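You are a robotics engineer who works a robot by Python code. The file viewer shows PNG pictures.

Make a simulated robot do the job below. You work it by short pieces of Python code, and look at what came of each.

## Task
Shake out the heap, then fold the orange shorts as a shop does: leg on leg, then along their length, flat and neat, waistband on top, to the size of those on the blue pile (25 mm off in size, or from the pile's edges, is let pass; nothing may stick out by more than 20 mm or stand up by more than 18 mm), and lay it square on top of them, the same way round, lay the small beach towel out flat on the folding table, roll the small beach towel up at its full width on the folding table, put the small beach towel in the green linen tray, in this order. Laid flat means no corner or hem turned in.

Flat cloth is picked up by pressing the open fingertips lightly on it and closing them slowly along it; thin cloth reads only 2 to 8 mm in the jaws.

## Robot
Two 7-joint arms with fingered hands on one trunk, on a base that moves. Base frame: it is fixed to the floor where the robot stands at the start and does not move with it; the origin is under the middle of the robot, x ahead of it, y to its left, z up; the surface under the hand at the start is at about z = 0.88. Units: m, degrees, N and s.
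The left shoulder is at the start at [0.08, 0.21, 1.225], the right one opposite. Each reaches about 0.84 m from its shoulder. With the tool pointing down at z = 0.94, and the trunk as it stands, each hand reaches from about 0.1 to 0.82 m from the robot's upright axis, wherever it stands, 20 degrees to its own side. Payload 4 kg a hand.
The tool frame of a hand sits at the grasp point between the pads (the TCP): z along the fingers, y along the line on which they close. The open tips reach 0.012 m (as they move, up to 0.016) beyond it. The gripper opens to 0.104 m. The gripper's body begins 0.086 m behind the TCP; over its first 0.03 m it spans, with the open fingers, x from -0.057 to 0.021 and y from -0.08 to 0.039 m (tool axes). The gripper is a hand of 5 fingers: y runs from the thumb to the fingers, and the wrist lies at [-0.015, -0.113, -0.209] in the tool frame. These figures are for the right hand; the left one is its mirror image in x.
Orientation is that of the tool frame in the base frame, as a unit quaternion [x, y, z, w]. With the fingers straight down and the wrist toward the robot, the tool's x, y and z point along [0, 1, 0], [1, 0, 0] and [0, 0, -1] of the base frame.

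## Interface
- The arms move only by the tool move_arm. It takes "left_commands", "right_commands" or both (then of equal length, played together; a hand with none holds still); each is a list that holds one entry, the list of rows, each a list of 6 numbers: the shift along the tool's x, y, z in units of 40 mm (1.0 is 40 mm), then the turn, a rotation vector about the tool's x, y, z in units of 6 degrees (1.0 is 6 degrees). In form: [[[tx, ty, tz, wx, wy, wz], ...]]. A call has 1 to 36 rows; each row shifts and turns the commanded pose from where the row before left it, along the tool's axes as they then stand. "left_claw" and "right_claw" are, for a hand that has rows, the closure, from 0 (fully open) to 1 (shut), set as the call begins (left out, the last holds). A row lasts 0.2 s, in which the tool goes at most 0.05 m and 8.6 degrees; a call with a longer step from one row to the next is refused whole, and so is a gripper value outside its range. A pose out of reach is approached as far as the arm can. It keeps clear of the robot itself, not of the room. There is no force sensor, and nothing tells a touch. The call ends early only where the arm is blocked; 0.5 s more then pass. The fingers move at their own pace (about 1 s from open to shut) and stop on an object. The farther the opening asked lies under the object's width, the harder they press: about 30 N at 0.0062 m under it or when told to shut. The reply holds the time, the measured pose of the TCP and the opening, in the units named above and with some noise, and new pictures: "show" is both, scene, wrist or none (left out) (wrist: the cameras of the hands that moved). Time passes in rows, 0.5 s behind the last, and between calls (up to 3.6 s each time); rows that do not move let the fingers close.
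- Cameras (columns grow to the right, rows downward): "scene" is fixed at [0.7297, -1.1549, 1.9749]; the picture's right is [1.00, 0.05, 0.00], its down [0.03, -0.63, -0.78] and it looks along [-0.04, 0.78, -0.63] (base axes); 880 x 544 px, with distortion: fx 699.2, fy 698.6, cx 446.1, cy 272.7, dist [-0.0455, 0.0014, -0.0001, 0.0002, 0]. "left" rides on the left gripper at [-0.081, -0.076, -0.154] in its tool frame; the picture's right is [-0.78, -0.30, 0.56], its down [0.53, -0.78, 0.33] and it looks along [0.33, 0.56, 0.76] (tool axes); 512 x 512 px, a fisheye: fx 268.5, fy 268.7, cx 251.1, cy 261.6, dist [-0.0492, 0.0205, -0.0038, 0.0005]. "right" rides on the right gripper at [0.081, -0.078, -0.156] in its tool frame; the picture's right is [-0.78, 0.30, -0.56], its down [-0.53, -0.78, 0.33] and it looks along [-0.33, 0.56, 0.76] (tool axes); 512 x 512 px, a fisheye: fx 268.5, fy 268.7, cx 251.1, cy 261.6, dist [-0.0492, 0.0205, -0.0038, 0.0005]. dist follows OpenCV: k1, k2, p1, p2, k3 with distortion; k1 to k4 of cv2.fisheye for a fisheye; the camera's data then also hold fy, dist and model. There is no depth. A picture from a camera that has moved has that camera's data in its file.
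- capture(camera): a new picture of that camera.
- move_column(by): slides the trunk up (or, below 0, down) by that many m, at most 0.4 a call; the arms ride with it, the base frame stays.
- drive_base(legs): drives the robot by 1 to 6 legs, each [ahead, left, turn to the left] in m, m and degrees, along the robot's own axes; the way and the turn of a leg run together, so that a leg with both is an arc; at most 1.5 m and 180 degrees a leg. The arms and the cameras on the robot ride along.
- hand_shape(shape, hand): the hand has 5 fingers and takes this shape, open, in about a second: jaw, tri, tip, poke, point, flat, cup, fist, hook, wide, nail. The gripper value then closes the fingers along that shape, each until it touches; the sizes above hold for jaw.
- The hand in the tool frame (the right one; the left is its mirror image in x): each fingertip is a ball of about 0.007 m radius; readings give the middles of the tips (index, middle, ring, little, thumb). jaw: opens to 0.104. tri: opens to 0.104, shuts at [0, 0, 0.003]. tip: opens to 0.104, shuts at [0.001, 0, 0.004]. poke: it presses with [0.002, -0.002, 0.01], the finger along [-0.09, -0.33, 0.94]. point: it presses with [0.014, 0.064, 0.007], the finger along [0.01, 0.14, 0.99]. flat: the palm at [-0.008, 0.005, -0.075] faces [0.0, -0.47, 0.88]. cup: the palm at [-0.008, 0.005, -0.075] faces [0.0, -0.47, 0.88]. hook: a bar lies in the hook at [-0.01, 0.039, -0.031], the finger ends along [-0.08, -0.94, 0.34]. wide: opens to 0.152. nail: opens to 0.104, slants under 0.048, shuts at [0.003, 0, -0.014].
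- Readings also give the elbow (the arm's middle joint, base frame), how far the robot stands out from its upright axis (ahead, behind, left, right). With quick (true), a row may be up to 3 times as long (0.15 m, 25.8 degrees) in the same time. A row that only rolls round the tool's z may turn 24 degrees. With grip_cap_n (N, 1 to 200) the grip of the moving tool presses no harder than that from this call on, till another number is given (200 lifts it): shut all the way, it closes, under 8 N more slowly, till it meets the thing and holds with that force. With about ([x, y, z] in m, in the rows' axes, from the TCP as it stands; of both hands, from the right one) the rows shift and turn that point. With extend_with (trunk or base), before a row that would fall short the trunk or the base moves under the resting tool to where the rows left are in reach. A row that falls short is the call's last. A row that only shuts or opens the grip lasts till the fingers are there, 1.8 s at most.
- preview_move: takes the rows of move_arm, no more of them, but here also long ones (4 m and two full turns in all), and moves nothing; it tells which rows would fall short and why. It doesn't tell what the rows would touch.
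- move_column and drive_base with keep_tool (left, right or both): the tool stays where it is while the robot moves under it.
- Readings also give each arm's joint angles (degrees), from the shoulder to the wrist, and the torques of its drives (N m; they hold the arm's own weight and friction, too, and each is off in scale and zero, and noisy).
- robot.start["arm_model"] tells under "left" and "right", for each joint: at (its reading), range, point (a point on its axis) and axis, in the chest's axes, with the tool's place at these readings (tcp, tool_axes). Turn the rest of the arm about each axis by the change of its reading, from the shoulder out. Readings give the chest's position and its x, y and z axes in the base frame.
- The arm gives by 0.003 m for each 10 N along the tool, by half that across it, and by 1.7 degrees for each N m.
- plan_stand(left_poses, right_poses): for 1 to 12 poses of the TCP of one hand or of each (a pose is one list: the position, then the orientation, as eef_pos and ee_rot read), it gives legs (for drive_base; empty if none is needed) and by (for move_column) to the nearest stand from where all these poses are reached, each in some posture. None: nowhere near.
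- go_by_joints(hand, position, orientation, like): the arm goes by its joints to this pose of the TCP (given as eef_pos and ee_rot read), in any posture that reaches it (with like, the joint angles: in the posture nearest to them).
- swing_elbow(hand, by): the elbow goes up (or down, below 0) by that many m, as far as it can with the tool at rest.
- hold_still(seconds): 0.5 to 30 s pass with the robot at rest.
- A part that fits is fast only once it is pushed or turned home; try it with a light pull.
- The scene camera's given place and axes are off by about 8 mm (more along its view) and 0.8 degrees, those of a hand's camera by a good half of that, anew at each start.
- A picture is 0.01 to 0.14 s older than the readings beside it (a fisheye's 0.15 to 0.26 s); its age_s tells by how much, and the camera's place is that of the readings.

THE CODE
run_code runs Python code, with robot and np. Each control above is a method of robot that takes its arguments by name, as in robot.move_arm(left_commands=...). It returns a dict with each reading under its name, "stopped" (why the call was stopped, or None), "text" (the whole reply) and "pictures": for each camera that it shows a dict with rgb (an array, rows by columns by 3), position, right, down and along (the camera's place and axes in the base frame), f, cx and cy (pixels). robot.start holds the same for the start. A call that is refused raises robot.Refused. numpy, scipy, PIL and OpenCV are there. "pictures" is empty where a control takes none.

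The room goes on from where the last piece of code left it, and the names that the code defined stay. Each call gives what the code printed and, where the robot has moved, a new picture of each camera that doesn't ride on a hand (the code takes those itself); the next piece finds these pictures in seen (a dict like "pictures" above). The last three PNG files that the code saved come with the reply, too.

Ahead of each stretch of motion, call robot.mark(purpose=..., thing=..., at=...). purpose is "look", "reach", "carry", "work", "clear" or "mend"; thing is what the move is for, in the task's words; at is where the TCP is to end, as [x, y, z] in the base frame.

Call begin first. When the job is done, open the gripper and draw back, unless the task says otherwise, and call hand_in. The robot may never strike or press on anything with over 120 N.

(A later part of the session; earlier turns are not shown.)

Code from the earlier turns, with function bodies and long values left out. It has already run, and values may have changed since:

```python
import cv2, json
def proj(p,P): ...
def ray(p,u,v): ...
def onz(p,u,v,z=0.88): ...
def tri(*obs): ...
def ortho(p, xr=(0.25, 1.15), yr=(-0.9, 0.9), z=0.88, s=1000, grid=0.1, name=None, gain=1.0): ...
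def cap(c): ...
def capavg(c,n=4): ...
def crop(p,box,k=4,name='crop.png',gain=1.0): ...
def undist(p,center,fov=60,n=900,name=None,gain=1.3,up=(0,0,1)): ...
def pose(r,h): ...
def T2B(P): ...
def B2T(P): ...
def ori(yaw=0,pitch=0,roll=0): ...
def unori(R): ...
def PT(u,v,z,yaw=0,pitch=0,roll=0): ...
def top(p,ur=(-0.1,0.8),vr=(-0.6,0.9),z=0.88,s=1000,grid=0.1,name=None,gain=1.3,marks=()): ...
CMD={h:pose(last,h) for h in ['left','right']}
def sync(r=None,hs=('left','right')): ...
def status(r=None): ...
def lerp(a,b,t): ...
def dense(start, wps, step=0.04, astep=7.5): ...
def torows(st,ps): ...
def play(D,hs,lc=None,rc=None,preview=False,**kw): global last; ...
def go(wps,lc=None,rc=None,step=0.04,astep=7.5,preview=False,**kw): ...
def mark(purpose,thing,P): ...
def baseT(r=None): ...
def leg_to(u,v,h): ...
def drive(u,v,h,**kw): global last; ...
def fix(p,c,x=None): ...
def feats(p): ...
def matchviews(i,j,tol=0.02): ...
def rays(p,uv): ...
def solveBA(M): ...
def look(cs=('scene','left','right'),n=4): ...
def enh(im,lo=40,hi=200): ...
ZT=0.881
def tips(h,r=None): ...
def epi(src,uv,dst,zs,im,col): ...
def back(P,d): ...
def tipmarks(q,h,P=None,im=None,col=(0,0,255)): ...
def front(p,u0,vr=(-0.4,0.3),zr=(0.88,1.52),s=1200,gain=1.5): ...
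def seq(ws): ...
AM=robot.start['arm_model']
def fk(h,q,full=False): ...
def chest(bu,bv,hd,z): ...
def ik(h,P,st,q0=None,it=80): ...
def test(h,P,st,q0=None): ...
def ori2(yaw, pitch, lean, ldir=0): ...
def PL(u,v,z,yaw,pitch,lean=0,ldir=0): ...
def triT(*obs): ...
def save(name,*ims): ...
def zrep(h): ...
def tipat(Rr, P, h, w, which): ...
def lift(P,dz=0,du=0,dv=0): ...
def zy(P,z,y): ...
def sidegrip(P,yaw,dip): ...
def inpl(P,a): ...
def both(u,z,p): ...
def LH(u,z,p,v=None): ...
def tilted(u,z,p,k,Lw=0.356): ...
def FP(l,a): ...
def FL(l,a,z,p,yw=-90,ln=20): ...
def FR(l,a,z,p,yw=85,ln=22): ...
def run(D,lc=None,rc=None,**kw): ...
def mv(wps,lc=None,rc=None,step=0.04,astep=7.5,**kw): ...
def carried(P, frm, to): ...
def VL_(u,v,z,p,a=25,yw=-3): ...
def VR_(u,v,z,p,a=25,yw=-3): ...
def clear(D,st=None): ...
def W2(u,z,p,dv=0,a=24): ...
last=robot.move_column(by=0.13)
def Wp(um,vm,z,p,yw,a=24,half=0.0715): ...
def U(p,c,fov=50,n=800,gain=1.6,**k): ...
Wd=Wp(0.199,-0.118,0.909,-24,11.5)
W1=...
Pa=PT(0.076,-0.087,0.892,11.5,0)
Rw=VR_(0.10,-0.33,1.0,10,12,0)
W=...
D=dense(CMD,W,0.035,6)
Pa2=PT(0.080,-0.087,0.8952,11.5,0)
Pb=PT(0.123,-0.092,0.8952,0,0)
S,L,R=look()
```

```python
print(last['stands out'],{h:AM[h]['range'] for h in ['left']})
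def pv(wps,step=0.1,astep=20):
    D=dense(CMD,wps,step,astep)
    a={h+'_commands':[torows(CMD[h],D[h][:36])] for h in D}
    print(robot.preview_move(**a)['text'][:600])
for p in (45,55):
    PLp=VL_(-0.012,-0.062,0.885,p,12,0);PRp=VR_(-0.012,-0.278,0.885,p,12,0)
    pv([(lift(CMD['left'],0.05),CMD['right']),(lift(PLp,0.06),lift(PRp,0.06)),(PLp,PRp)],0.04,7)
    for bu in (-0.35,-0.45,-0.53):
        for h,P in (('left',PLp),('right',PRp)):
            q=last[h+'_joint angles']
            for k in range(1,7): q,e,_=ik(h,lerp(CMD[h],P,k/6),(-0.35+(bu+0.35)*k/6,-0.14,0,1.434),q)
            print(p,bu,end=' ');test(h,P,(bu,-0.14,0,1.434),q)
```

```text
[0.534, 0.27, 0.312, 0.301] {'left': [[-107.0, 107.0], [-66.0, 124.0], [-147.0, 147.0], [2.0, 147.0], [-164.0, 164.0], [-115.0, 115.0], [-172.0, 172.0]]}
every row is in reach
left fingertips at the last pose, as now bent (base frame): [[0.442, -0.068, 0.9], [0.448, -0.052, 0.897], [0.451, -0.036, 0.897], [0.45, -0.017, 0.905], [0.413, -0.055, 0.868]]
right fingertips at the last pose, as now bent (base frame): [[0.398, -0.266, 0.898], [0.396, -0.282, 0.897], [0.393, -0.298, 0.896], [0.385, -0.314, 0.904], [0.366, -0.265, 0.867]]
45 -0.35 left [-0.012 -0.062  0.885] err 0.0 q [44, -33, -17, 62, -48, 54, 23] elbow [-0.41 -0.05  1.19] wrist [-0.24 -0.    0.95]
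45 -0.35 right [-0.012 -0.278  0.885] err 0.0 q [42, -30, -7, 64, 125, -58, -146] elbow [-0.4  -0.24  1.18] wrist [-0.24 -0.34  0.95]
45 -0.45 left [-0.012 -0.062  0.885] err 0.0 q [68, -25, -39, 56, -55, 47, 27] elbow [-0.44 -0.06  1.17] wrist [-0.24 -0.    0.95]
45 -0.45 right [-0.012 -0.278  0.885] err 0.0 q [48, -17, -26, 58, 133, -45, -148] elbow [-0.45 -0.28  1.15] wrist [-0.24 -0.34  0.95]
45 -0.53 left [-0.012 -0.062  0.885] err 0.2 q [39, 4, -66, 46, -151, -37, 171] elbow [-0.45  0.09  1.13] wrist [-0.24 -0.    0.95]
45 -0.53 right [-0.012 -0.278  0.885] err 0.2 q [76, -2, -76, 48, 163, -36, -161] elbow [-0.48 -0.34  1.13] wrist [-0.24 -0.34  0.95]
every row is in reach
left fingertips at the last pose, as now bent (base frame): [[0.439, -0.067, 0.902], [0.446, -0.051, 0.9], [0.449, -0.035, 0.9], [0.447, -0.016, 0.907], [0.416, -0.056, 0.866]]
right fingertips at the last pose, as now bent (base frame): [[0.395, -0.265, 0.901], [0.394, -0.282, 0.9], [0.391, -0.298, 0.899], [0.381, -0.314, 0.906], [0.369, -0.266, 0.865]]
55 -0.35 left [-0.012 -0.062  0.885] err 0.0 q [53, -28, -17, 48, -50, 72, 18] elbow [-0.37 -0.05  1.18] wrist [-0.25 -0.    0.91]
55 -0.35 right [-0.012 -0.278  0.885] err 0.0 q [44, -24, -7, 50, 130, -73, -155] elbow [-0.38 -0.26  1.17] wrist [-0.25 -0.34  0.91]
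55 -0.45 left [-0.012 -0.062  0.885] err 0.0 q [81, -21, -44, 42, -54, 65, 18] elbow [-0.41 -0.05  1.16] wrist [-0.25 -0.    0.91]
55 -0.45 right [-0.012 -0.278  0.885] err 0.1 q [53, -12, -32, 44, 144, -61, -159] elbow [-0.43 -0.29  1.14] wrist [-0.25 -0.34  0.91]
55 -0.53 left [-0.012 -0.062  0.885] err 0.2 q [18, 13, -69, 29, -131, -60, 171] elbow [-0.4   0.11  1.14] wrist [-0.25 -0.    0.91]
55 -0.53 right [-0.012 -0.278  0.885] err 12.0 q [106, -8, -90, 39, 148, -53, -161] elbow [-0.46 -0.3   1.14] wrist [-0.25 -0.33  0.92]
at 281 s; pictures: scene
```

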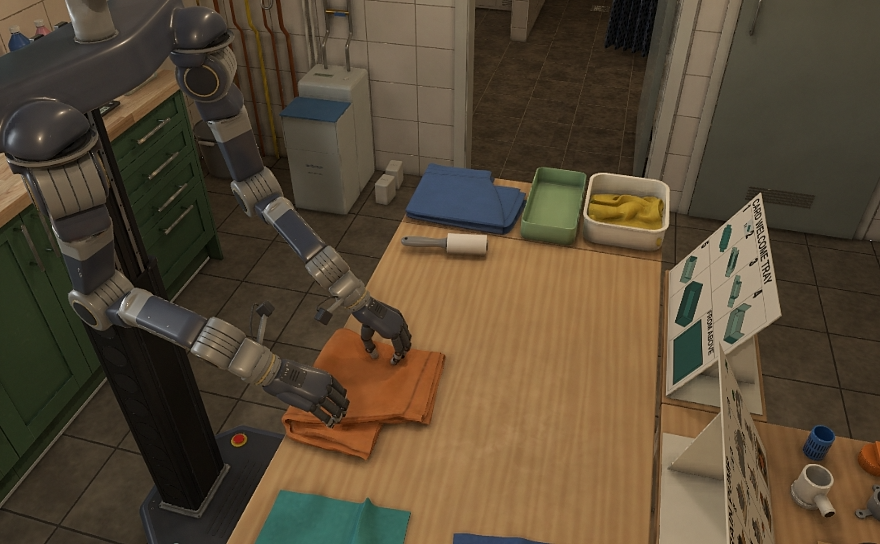

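```python
A=(VL_(0.095,-0.062,0.965,22,12,0),VR_(0.095,-0.279,0.965,22,12,0))
mark('reach','orange shorts: crease',lift(A[0],0,-0.125))
mv([(lift(CMD['left'],0.035),lerp(CMD['right'],A[1],0.3),0.02),A],0.6,0.6)
drive(-0.475,-0.14,0.1)
status()
S,L,R=look()
save('a.png',top(S,(-0.2,0.4),(-0.5,0.2),0.89,1200,0.05),crop(S,(200,260,460,500),3,None))
save('b.png',L['rgb'],R['rgb'])
```

```text
left T [-0.0326 -0.0612  0.9662] ypr [ -0.1  22.2 -12.3] err mm [0. 0. 0.] ang 0.0 w 0.0408 J [21, -18, -29, 94, -2, -17, 5] elb [-0.51  0.04  1.15]
right T [-0.0339 -0.2793  0.9651] ypr [ 0.1 22.1 11.9] err mm [0. 0. 0.] ang 0.0 w 0.0422 J [33, -21, -23, 96, 36, -24, -40] elb [-0.51 -0.29  1.16]
base T [-0.48 -0.14] 0.0 chest z 1.4341 t 284.9 stopped None
at 285 s; pictures: scene, a.png, b.png
```

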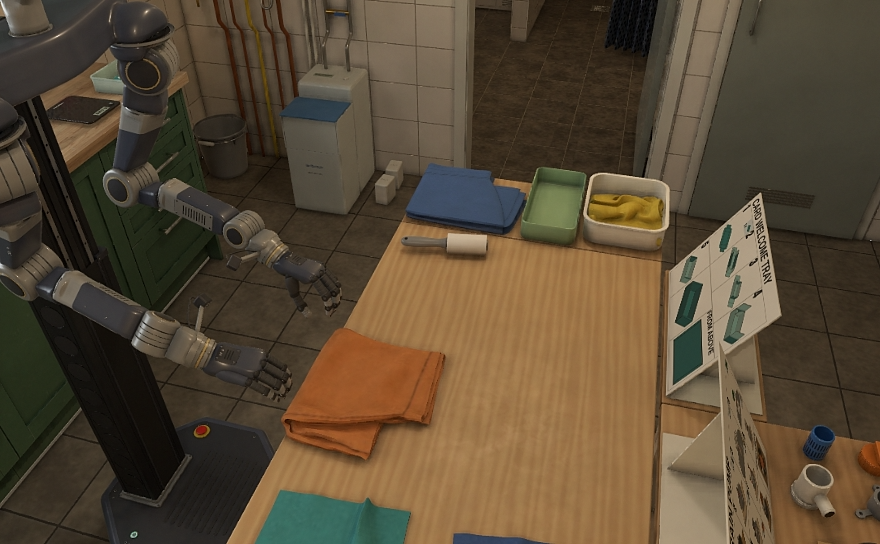

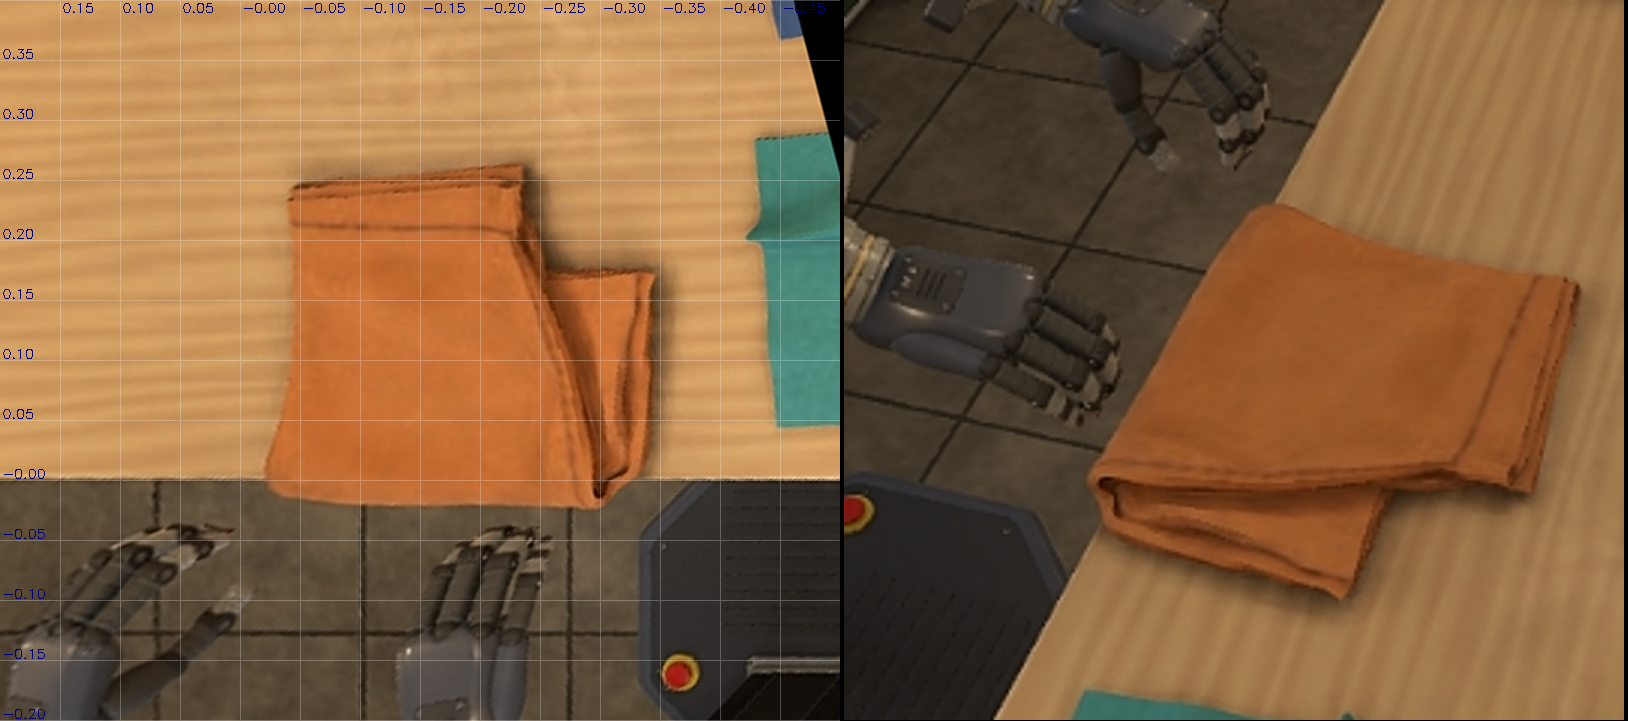

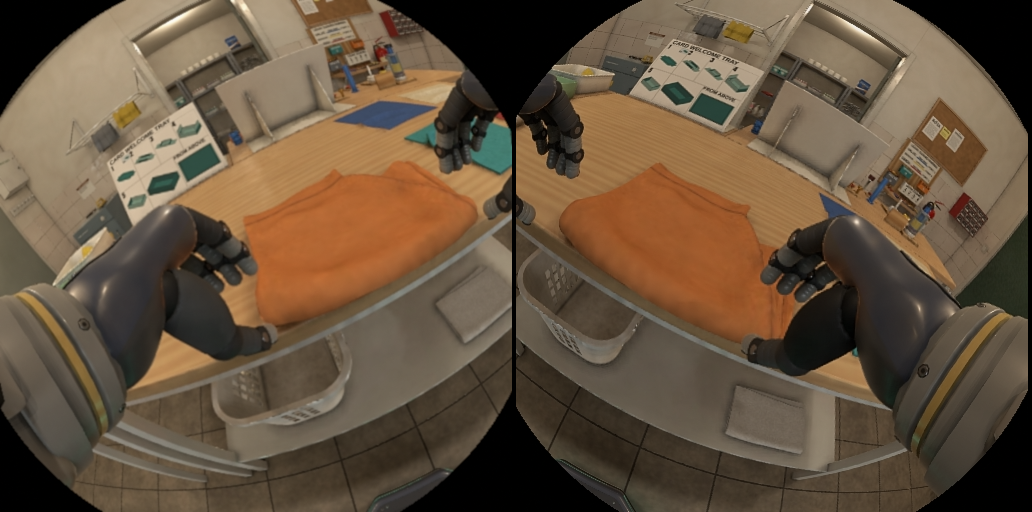

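```python
qL=undist(L,T2B([0.02,-0.17,0.895]),85,940,gain=1.6);qR=undist(R,T2B([0.02,-0.17,0.895]),85,940,gain=1.6)
def ov(q,pts,col=(0,0,255)):
    im=q['rgb'].copy()
    for P in pts:
        x,y=proj(q,T2B(P));cv2.circle(im,(int(round(x)),int(round(y))),2,col,-1)
    return im
edge=[[0,v,ZT] for v in np.arange(-0.4,0.05,0.05)]
save('a.png',ov(qL,edge),ov(qR,edge))
qS=undist(S,T2B([0.12,-0.18,0.895]),17,900,gain=1.4);qB=undist(S,T2B([0.15,0.56,0.9]),13,900,gain=1.8)
save('b.png',qS['rgb'],qB['rgb'])
```

```text
at 285 s; pictures: a.png, b.png
```

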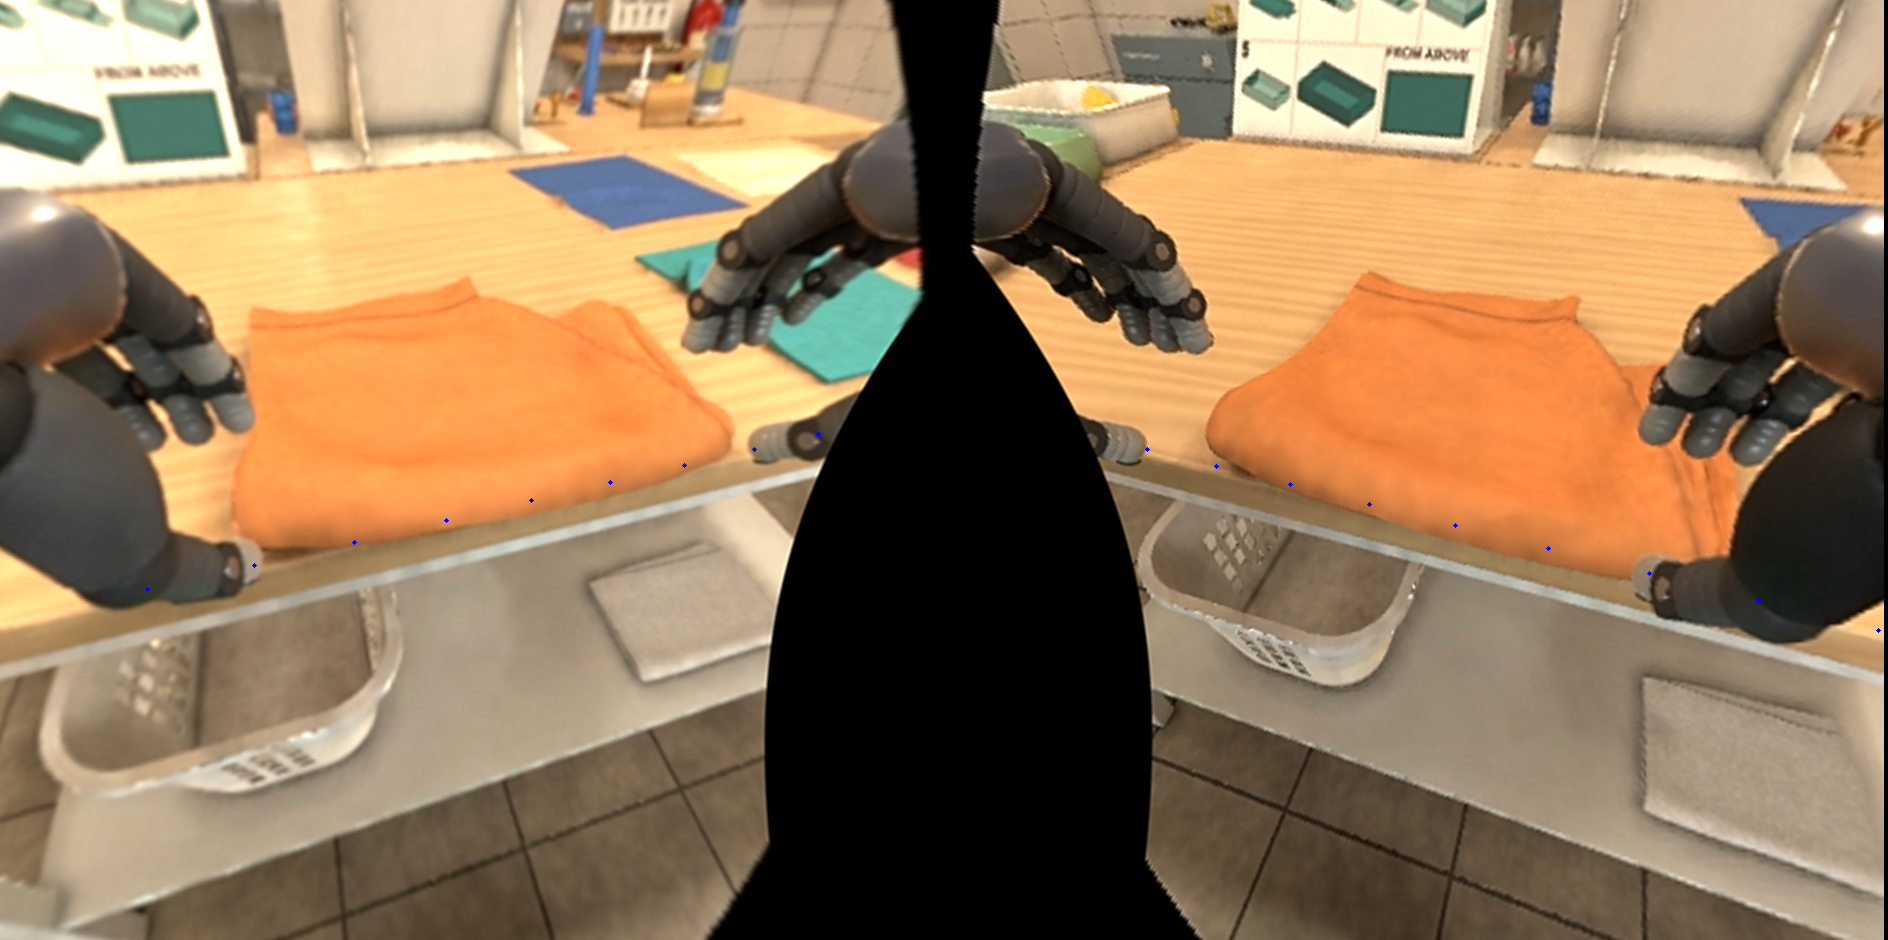

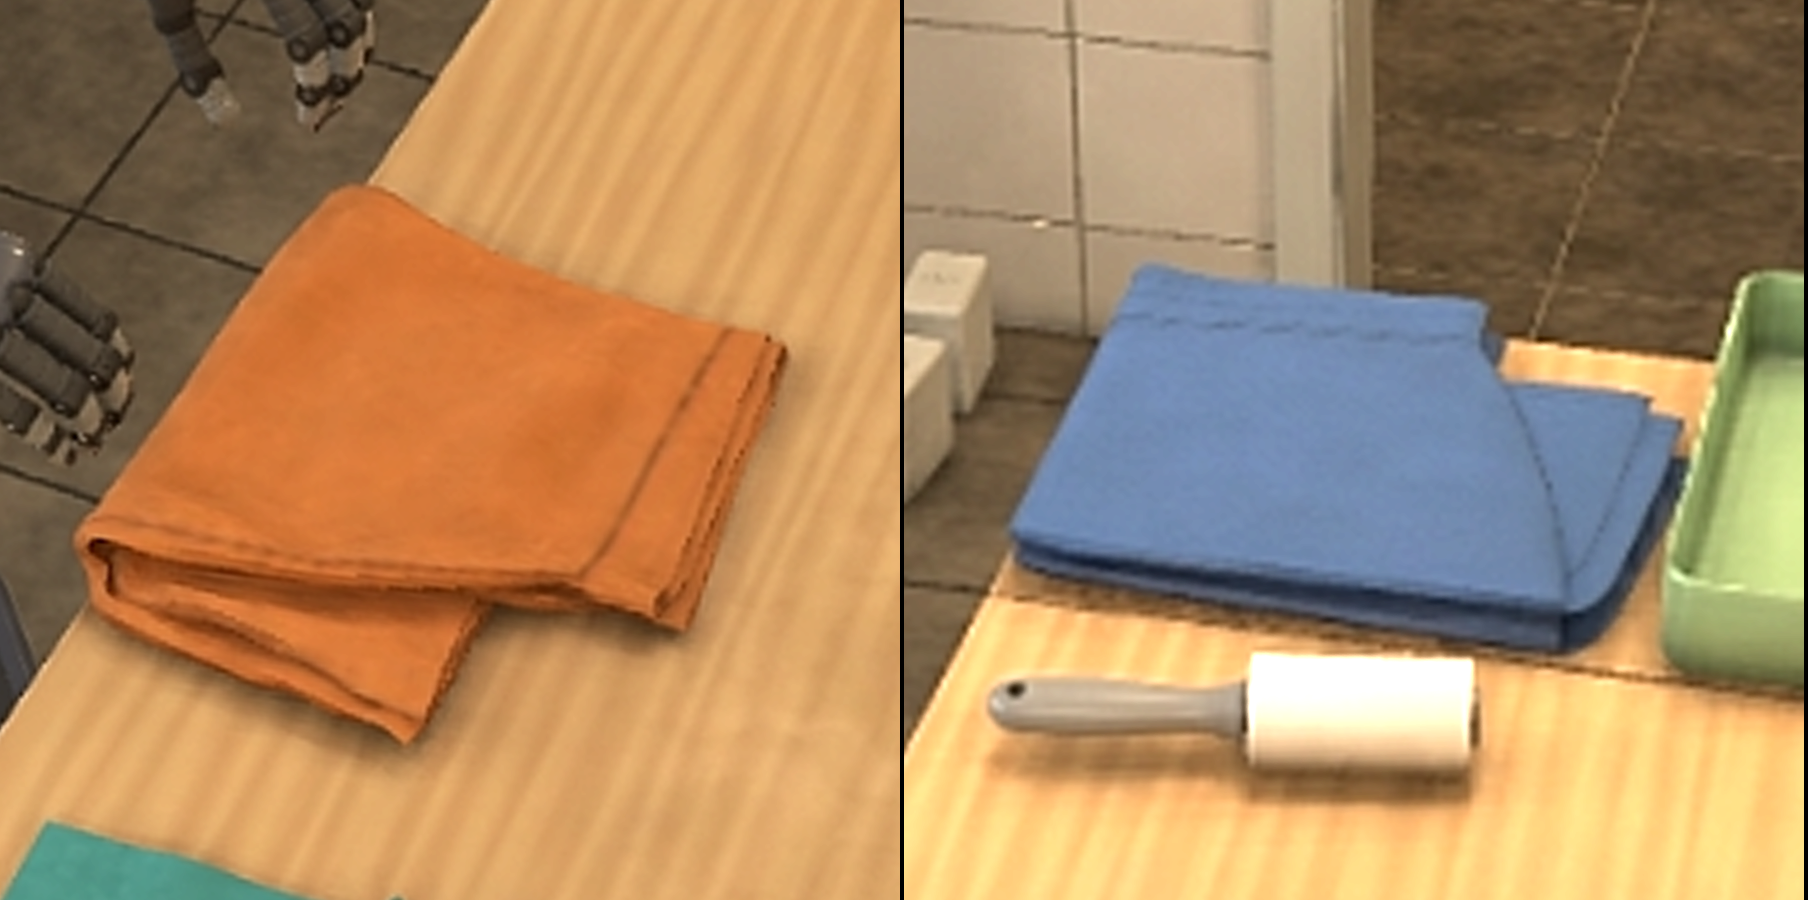

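```python
RLp=VL_(0,0,0,45,12,0)[1];RRp=VR_(0,0,0,45,12,0)[1]
w=0.0415
PL1=tipat(RLp,[0.009,-0.055,0.8915],'left',w,'middle');PR1=tipat(RRp,[0.005,-0.288,0.8915],'right',w,'middle')
print(B2T(PL1[0]),B2T(PR1[0]))
W=[(lift(PL1,0.05,-0.002),lift(PR1,0.05,-0.002)),(lift(PL1,0.012),lift(PR1,0.012),0.013),(PL1,PR1,0.006)]
D=dense(CMD,W,0.03,5);clear(D)
mark('reach','orange shorts: crease',PR1)
run(D)
status();zrep('left');zrep('right')
S,L,R=look()
save('a.png',U(L,[0.0,-0.17,0.895],85,940),U(R,[0.0,-0.17,0.895],85,940))
save('b.png',U(S,[0.1,-0.18,0.895],19,900,1.4),top(S,(-0.2,0.4),(-0.5,0.2),0.89,1200,0.05))
```

```text
[-0.01500601 -0.06492798  0.87626158] [-0.01900601 -0.27807202  0.87626158]
left least table clearance (np.float64(0.136), 'w7', [-0.17, -0.02, 0.93]) ik err 0.0002 end q [21, -7, -35, 50, 8, 39, -1]
right least table clearance (np.float64(0.14), 'w7', [-0.18, -0.32, 0.93]) ik err 0.0002 end q [47, -12, -32, 53, 144, -43, -153]
left T [-0.0135 -0.0654  0.8787] ypr [  0.   45.6 -11.9] err mm [ 1.5 -0.5  2.4] ang 0.6 w 0.0429 J [21, -7, -36, 50, 9, 40, -2] elb [-0.45  0.06  1.14]
right T [-0.0177 -0.2773  0.8796] ypr [ 0.7 45.3 11.5] err mm [1.3 0.8 3.3] ang 0.6 w 0.044 J [53, -13, -35, 53, 139, -43, -151] elb [-0.46 -0.29  1.14]
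base T [-0.479 -0.14 ] 0.0 chest z 1.4345 t 287.6 stopped None
left cmd z 0.8763 z 0.8787 tips z [0.898  0.8963 0.895  0.9021 0.856 ] w 0.0429 tq [-0.25, 0.17, 0.27, 2.49, -0.1, -0.08, -0.18]
right cmd z 0.8763 z 0.8796 tips z [0.8989 0.8969 0.8968 0.9035 0.8576] w 0.044 tq [0.03, -0.33, -0.32, 1.69, -0.08, -0.04, -0.03]
at 288 s; pictures: scene, a.png, b.png
```

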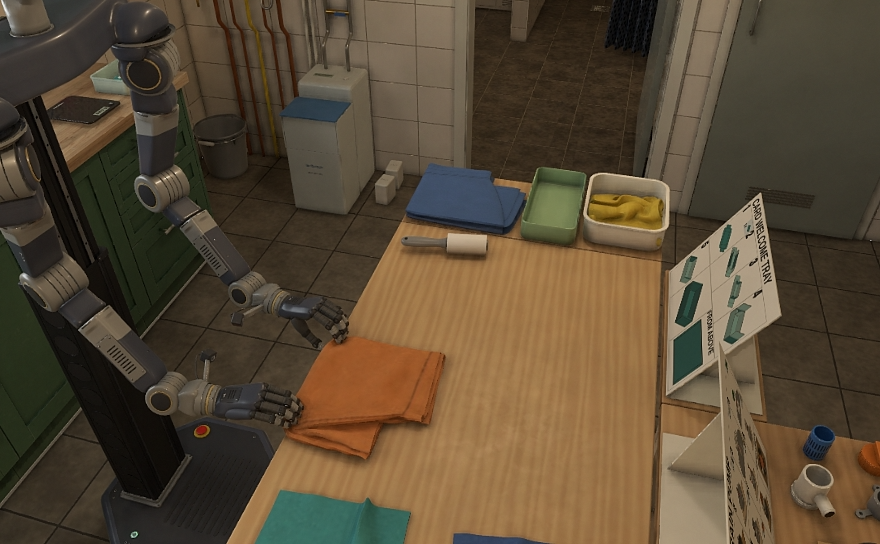

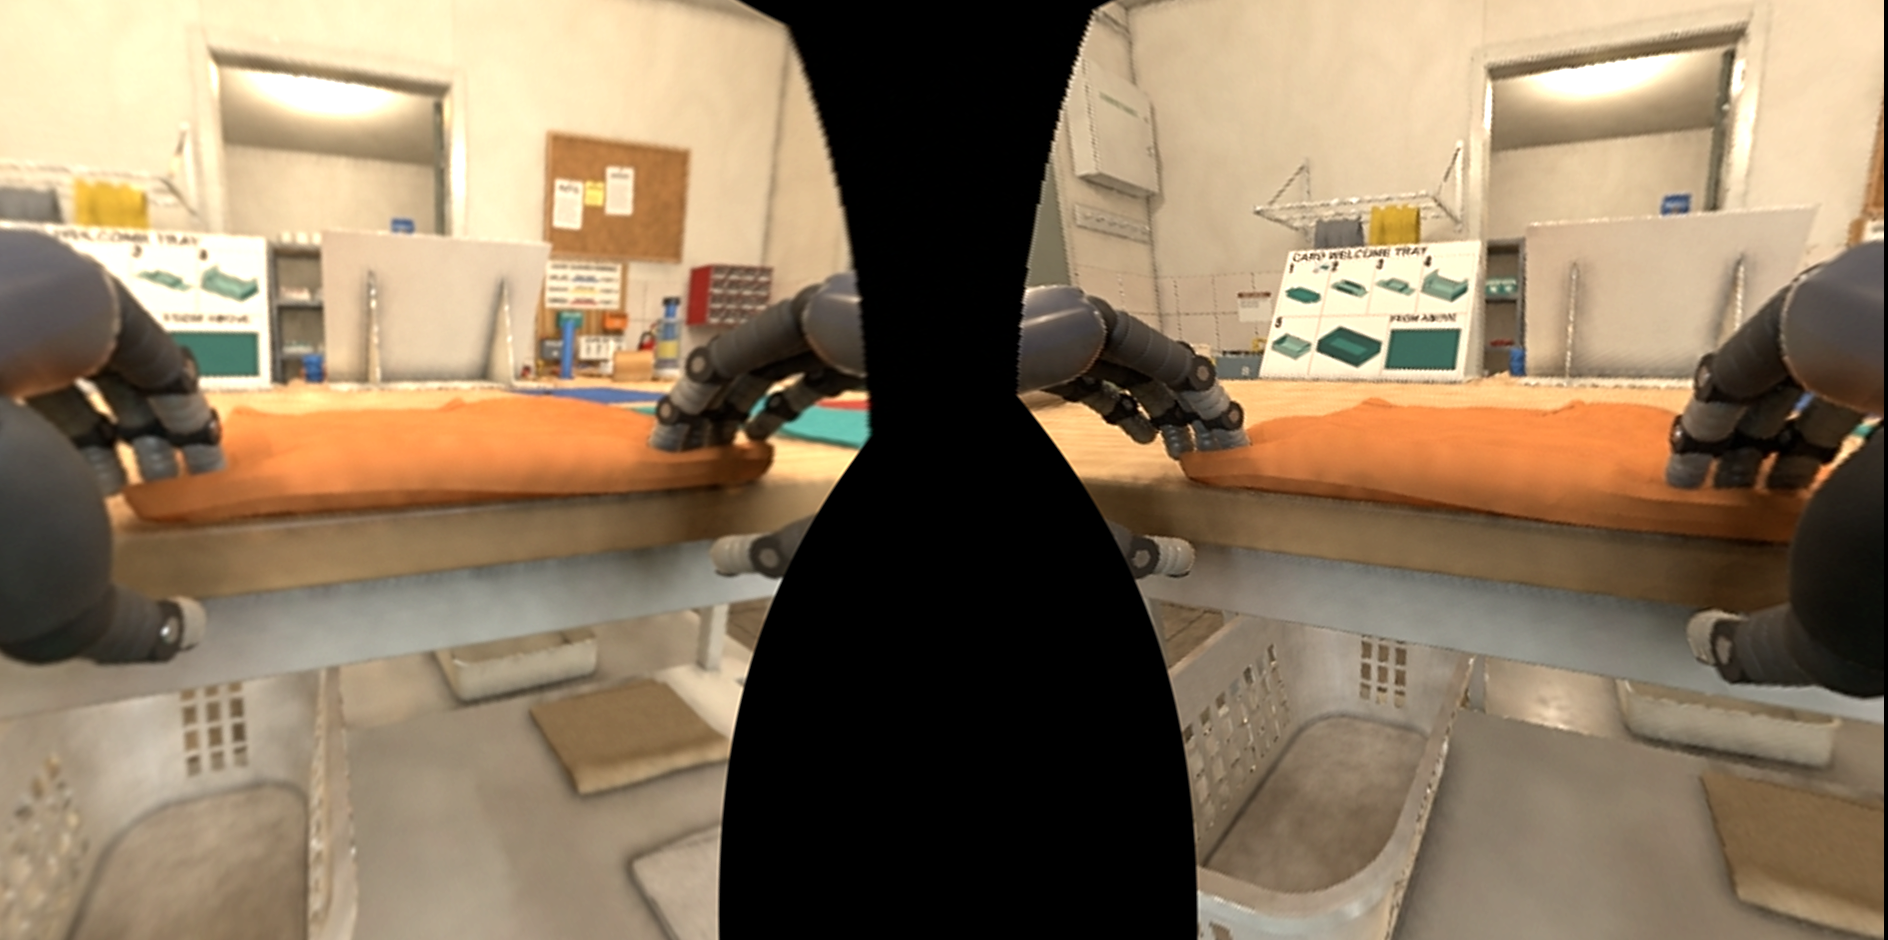

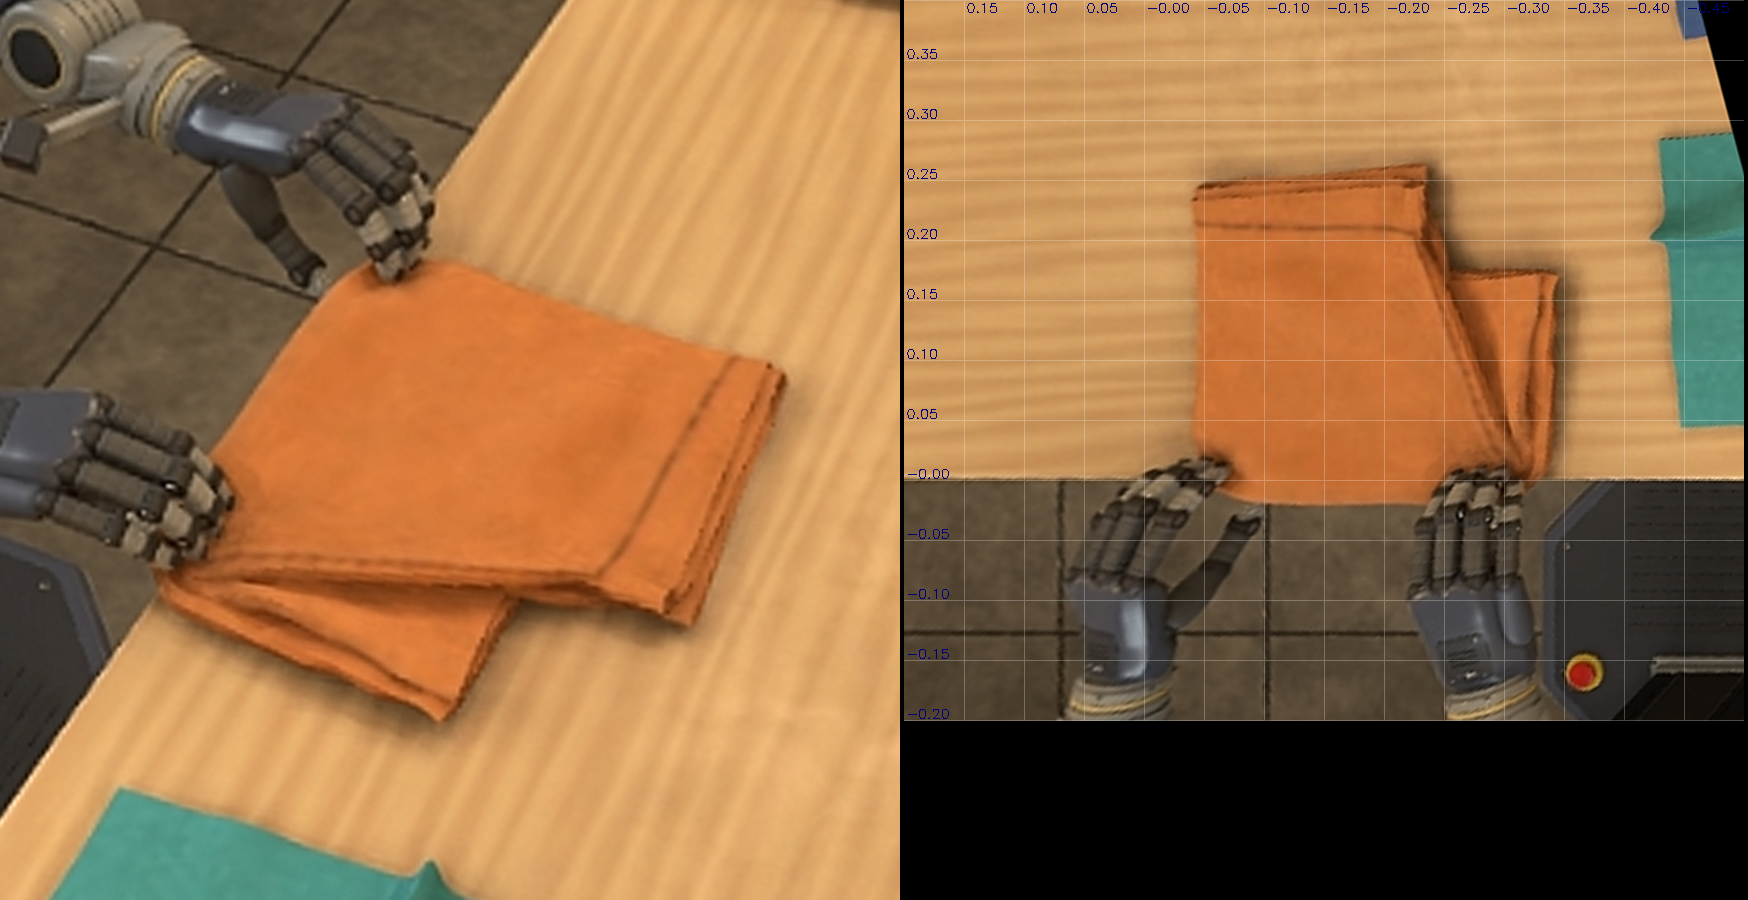

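```python
qL=undist(L,T2B([0.0,-0.17,0.895]),85,940,gain=1.6);qR=undist(R,T2B([0.0,-0.17,0.895]),85,940,gain=1.6)
def T3(*o):
    X,e=tri(*o);return B2T(X).round(4),np.round(np.array(e)*1000,1)
print('left end nose',T3((qL,126,492),(qR,237,460)))
print('left end bottom',T3((qL,140,518),(qR,246,480)))
print('right end',T3((qL,773,455),(S,*proj(S,T2B([0.1,-0.18,0.895]))+0)) if False else '')
qS=undist(S,T2B([0.1,-0.18,0.895]),19,900,gain=1.4)
print('right end',T3((qL,773,455),(qS,157,572)))
print(tips('left').round(4) if tips('left') is not None else '',tips('right'))
```

```text
left end nose (array([ 0.0068, -0.0447,  0.8916]), array([1.9, 1.9]))
left end bottom (array([ 0.0089, -0.0472,  0.8809]), array([2., 2.]))
right end 
right end (array([-0.0039, -0.322 ,  0.8936]), array([0.3, 0.3]))
[[ 0.0093 -0.0721  0.898 ]
 [ 0.0125 -0.0559  0.8963]
 [ 0.0102 -0.0392  0.895 ]
 [ 0.0058 -0.0209  0.9021]
 [-0.0318 -0.0666  0.856 ]] [[ 0.00458487 -0.27040566  0.898858  ]
 [ 0.00759402 -0.28693284  0.89691699]
 [ 0.00734766 -0.3034114   0.8967896 ]
 [ 0.00142619 -0.32043548  0.90354956]
 [-0.03500317 -0.27683071  0.85763293]]
at 288 s; pictures: none, as the robot has not moved
```

```python
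def RV(p,a=12): return VL_(0,0,0,p,a,0)[1],VR_(0,0,0,p,a,0)[1]
a45=RV(45);a52=RV(52)
l0=tipat(a45[0],[0.013,-0.060,0.909],'left',w,'middle')
l1=tipat(a45[0],[0.017,-0.066,0.904],'left',w,'middle')
l2=tipat(a45[0],[0.017,-0.066,0.8915],'left',w,'middle')
r2=CMD['right']
l3=tipat(a52[0],[-0.002,-0.066,0.8915],'left',w,'middle');r3=tipat(a52[1],[-0.003,-0.288,0.8915],'right',w,'middle')
mark('reach','orange shorts: crease',r3)
mv([(l0,None,0.012),(l1,None,0.01),(l2,None,0.007),(l3,r3,0.006)])
status();zrep('left');zrep('right')
print(tips('left').round(4),tips('right').round(4))
S,L,R=look()
save('a.png',U(L,[0.0,-0.17,0.895],85,940),U(R,[0.0,-0.17,0.895],85,940))
save('b.png',U(S,[0.1,-0.18,0.895],19,900,1.4),top(S,(-0.2,0.4),(-0.5,0.2),0.89,1200,0.05))
```

```text
left T [-0.0211 -0.0762  0.8748] ypr [ -0.3  52.4 -11.8] err mm [ 2.9 -0.3  1.4] ang 0.4 w 0.0416 J [19, -2, -47, 38, 21, 55, -7] elb [-0.43  0.08  1.14]
right T [-0.0236 -0.2785  0.8765] ypr [ 0.4 52.2 11.5] err mm [ 1.3 -0.5  3.1] ang 0.4 w 0.0415 J [65, -11, -44, 43, 142, -57, -158] elb [-0.44 -0.29  1.14]
base T [-0.479 -0.14 ] 0.0 chest z 1.4353 t 289.9 stopped None
left cmd z 0.8734 z 0.8748 tips z [0.8966 0.8945 0.8947 0.9003 0.8501] w 0.0416 tq [-0.19, 0.08, 0.65, 2.8, -0.17, 0.32, -0.24]
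right cmd z 0.8734 z 0.8765 tips z [0.8964 0.8944 0.8949 0.9025 0.8526] w 0.0415 tq [-0.4, -0.88, 0.18, 1.51, -0.2, 0.14, 0.05]
[[-9.000e-04 -8.340e-02  8.966e-01]
 [ 1.200e-03 -6.700e-02  8.945e-01]
 [ 1.200e-03 -4.980e-02  8.947e-01]
 [-4.500e-03 -3.180e-02  9.003e-01]
 [-3.660e-02 -7.730e-02  8.501e-01]] [[-0.0044 -0.2713  0.8964]
 [-0.0019 -0.2885  0.8944]
 [-0.0024 -0.305   0.8949]
 [-0.0078 -0.3218  0.9025]
 [-0.0382 -0.278   0.8526]]
at 290 s; pictures: scene, a.png, b.png
```

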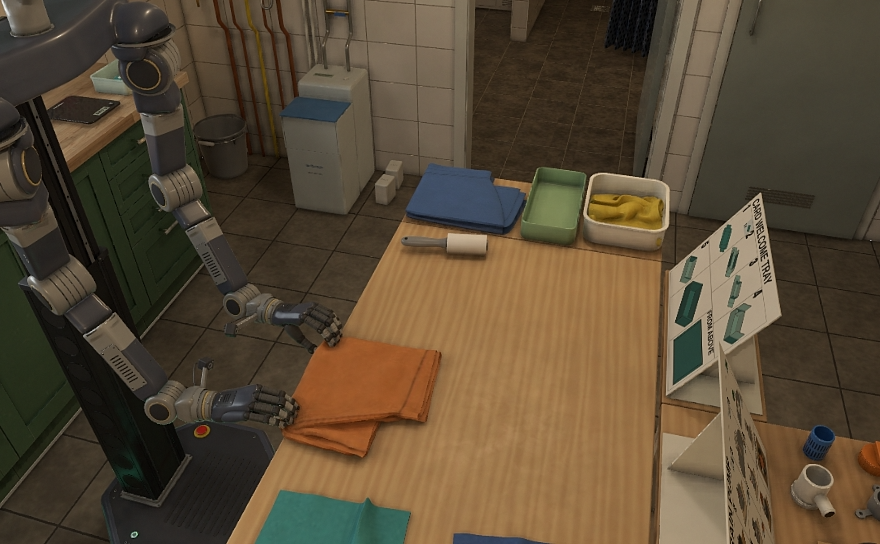

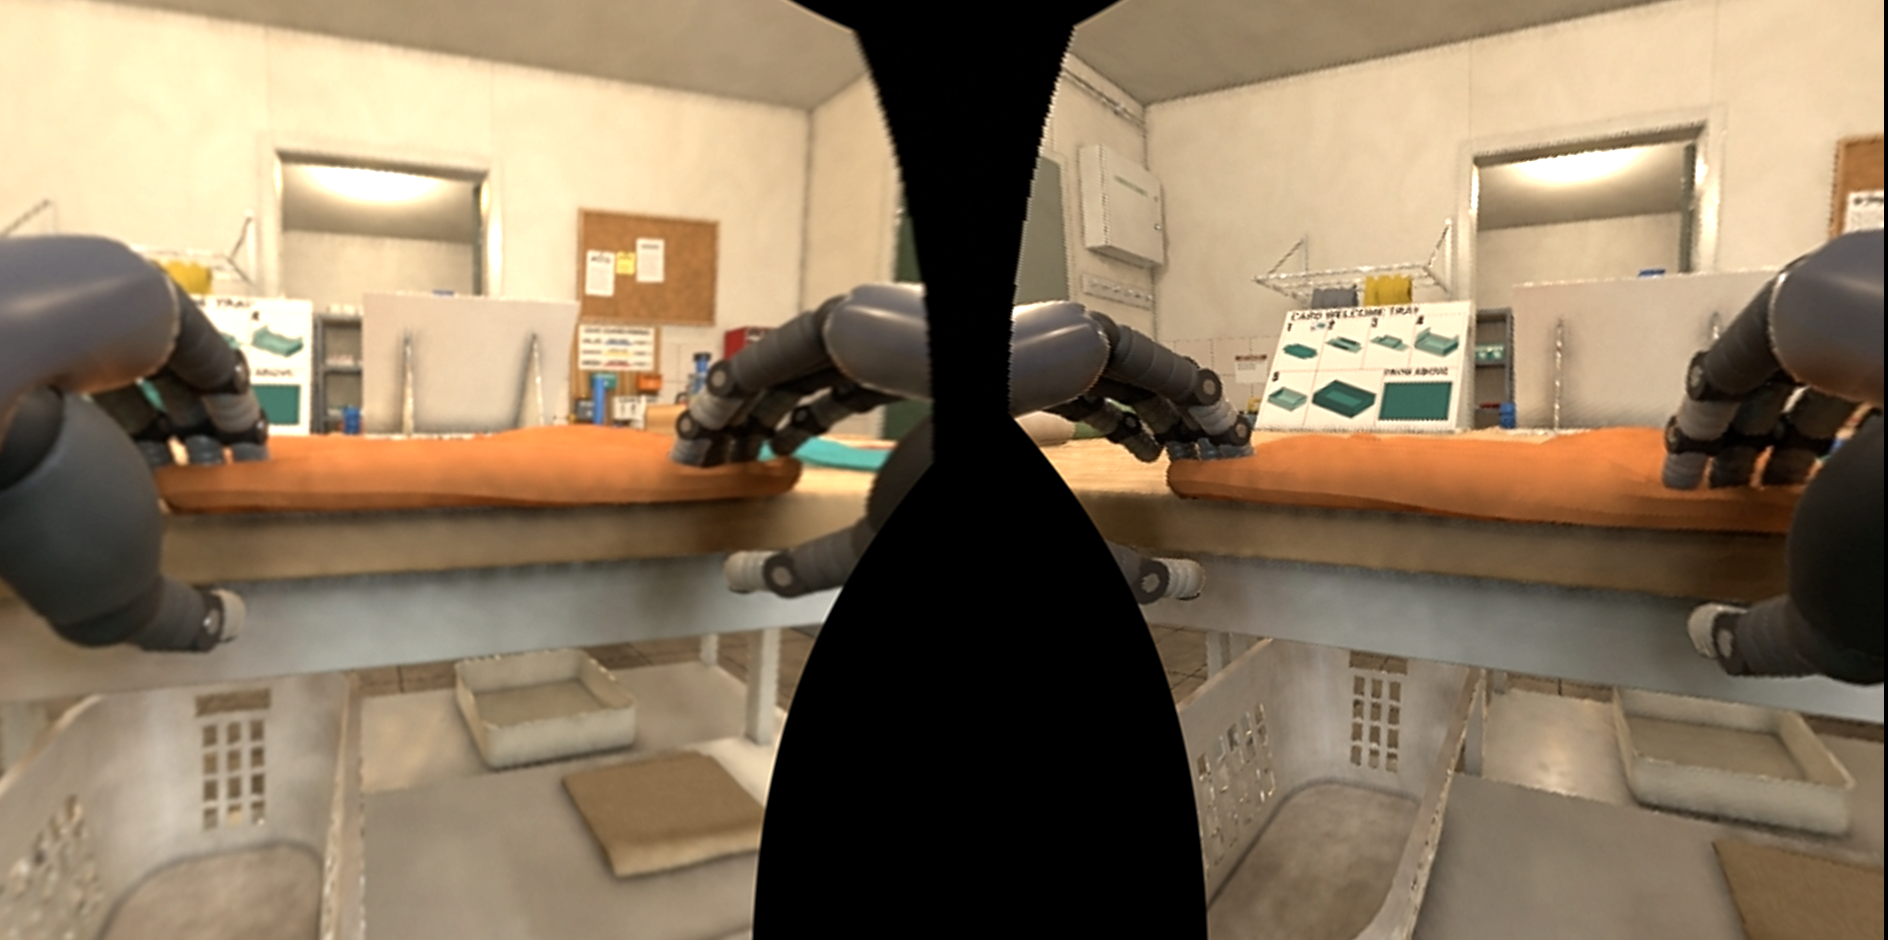

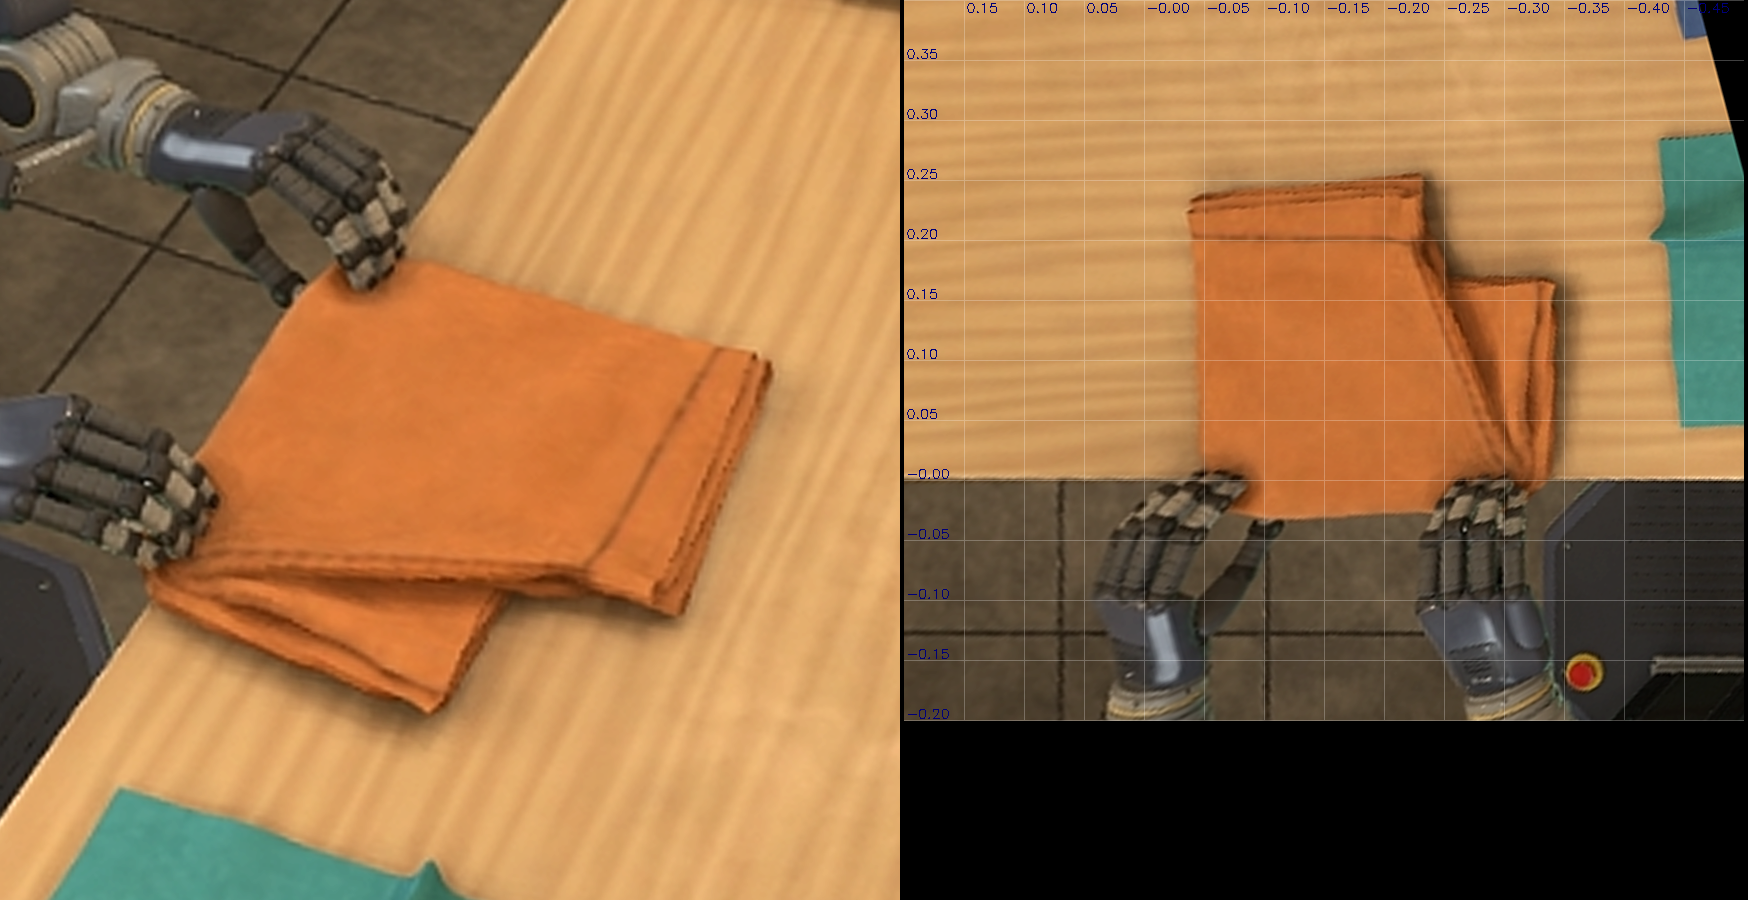

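```python
l4=tipat(a52[0],[0.0,-0.066,0.8965],'left',0.004,'middle');r4=tipat(a52[1],[-0.002,-0.288,0.8965],'right',0.004,'middle')
print(B2T(l4[0]),B2T(r4[0]))
ws=[(lerp(l3,l4,k),lerp(r3,r4,k)) for k in (0.45,0.85,1,1,1,1)]
mark('reach','orange shorts: crease',r4)
run(seq(ws),1,1)
status();print(tips('left').round(4),tips('right').round(4))
S,L,R=look()
save('a.png',U(L,[0.0,-0.17,0.895],85,940),U(R,[0.0,-0.17,0.895],85,940))
save('b.png',U(S,[0.1,-0.18,0.895],19,900,1.4),top(S,(-0.2,0.4),(-0.5,0.2),0.89,1200,0.05))
```

```text
[-0.01042632 -0.07592798  0.89322477] [-0.01242632 -0.27807202  0.89322477]
left T [-0.0086 -0.0758  0.8941] ypr [ -0.3  52.1 -11.9] err mm [1.8 0.1 0.9] ang 0.3 w 0.0098 J [21, -4, -42, 45, 16, 49, -6] elb [-0.44  0.07  1.14]
right T [-0.0111 -0.2751  0.8942] ypr [ 0.2 51.7 11.7] err mm [1.4 2.9 1. ] ang 0.3 w 0.0107 J [66, -13, -43, 49, 137, -53, -154] elb [-0.44 -0.28  1.14]
base T [-0.479 -0.14 ] 0.0 chest z 1.4357 t 291.6 stopped None
[[ 3.000e-04 -8.360e-02  9.001e-01]
 [ 1.350e-02 -6.660e-02  9.121e-01]
 [ 7.000e-04 -4.890e-02  8.945e-01]
 [-6.500e-03 -3.110e-02  9.013e-01]
 [-1.270e-02 -7.600e-02  8.824e-01]] [[-2.600e-03 -2.664e-01  8.992e-01]
 [ 1.050e-02 -2.851e-01  9.116e-01]
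 [-4.000e-04 -3.021e-01  8.967e-01]
 [-8.200e-03 -3.190e-01  9.028e-01]
 [-1.690e-02 -2.759e-01  8.782e-01]]
at 292 s; pictures: scene, a.png, b.png
```

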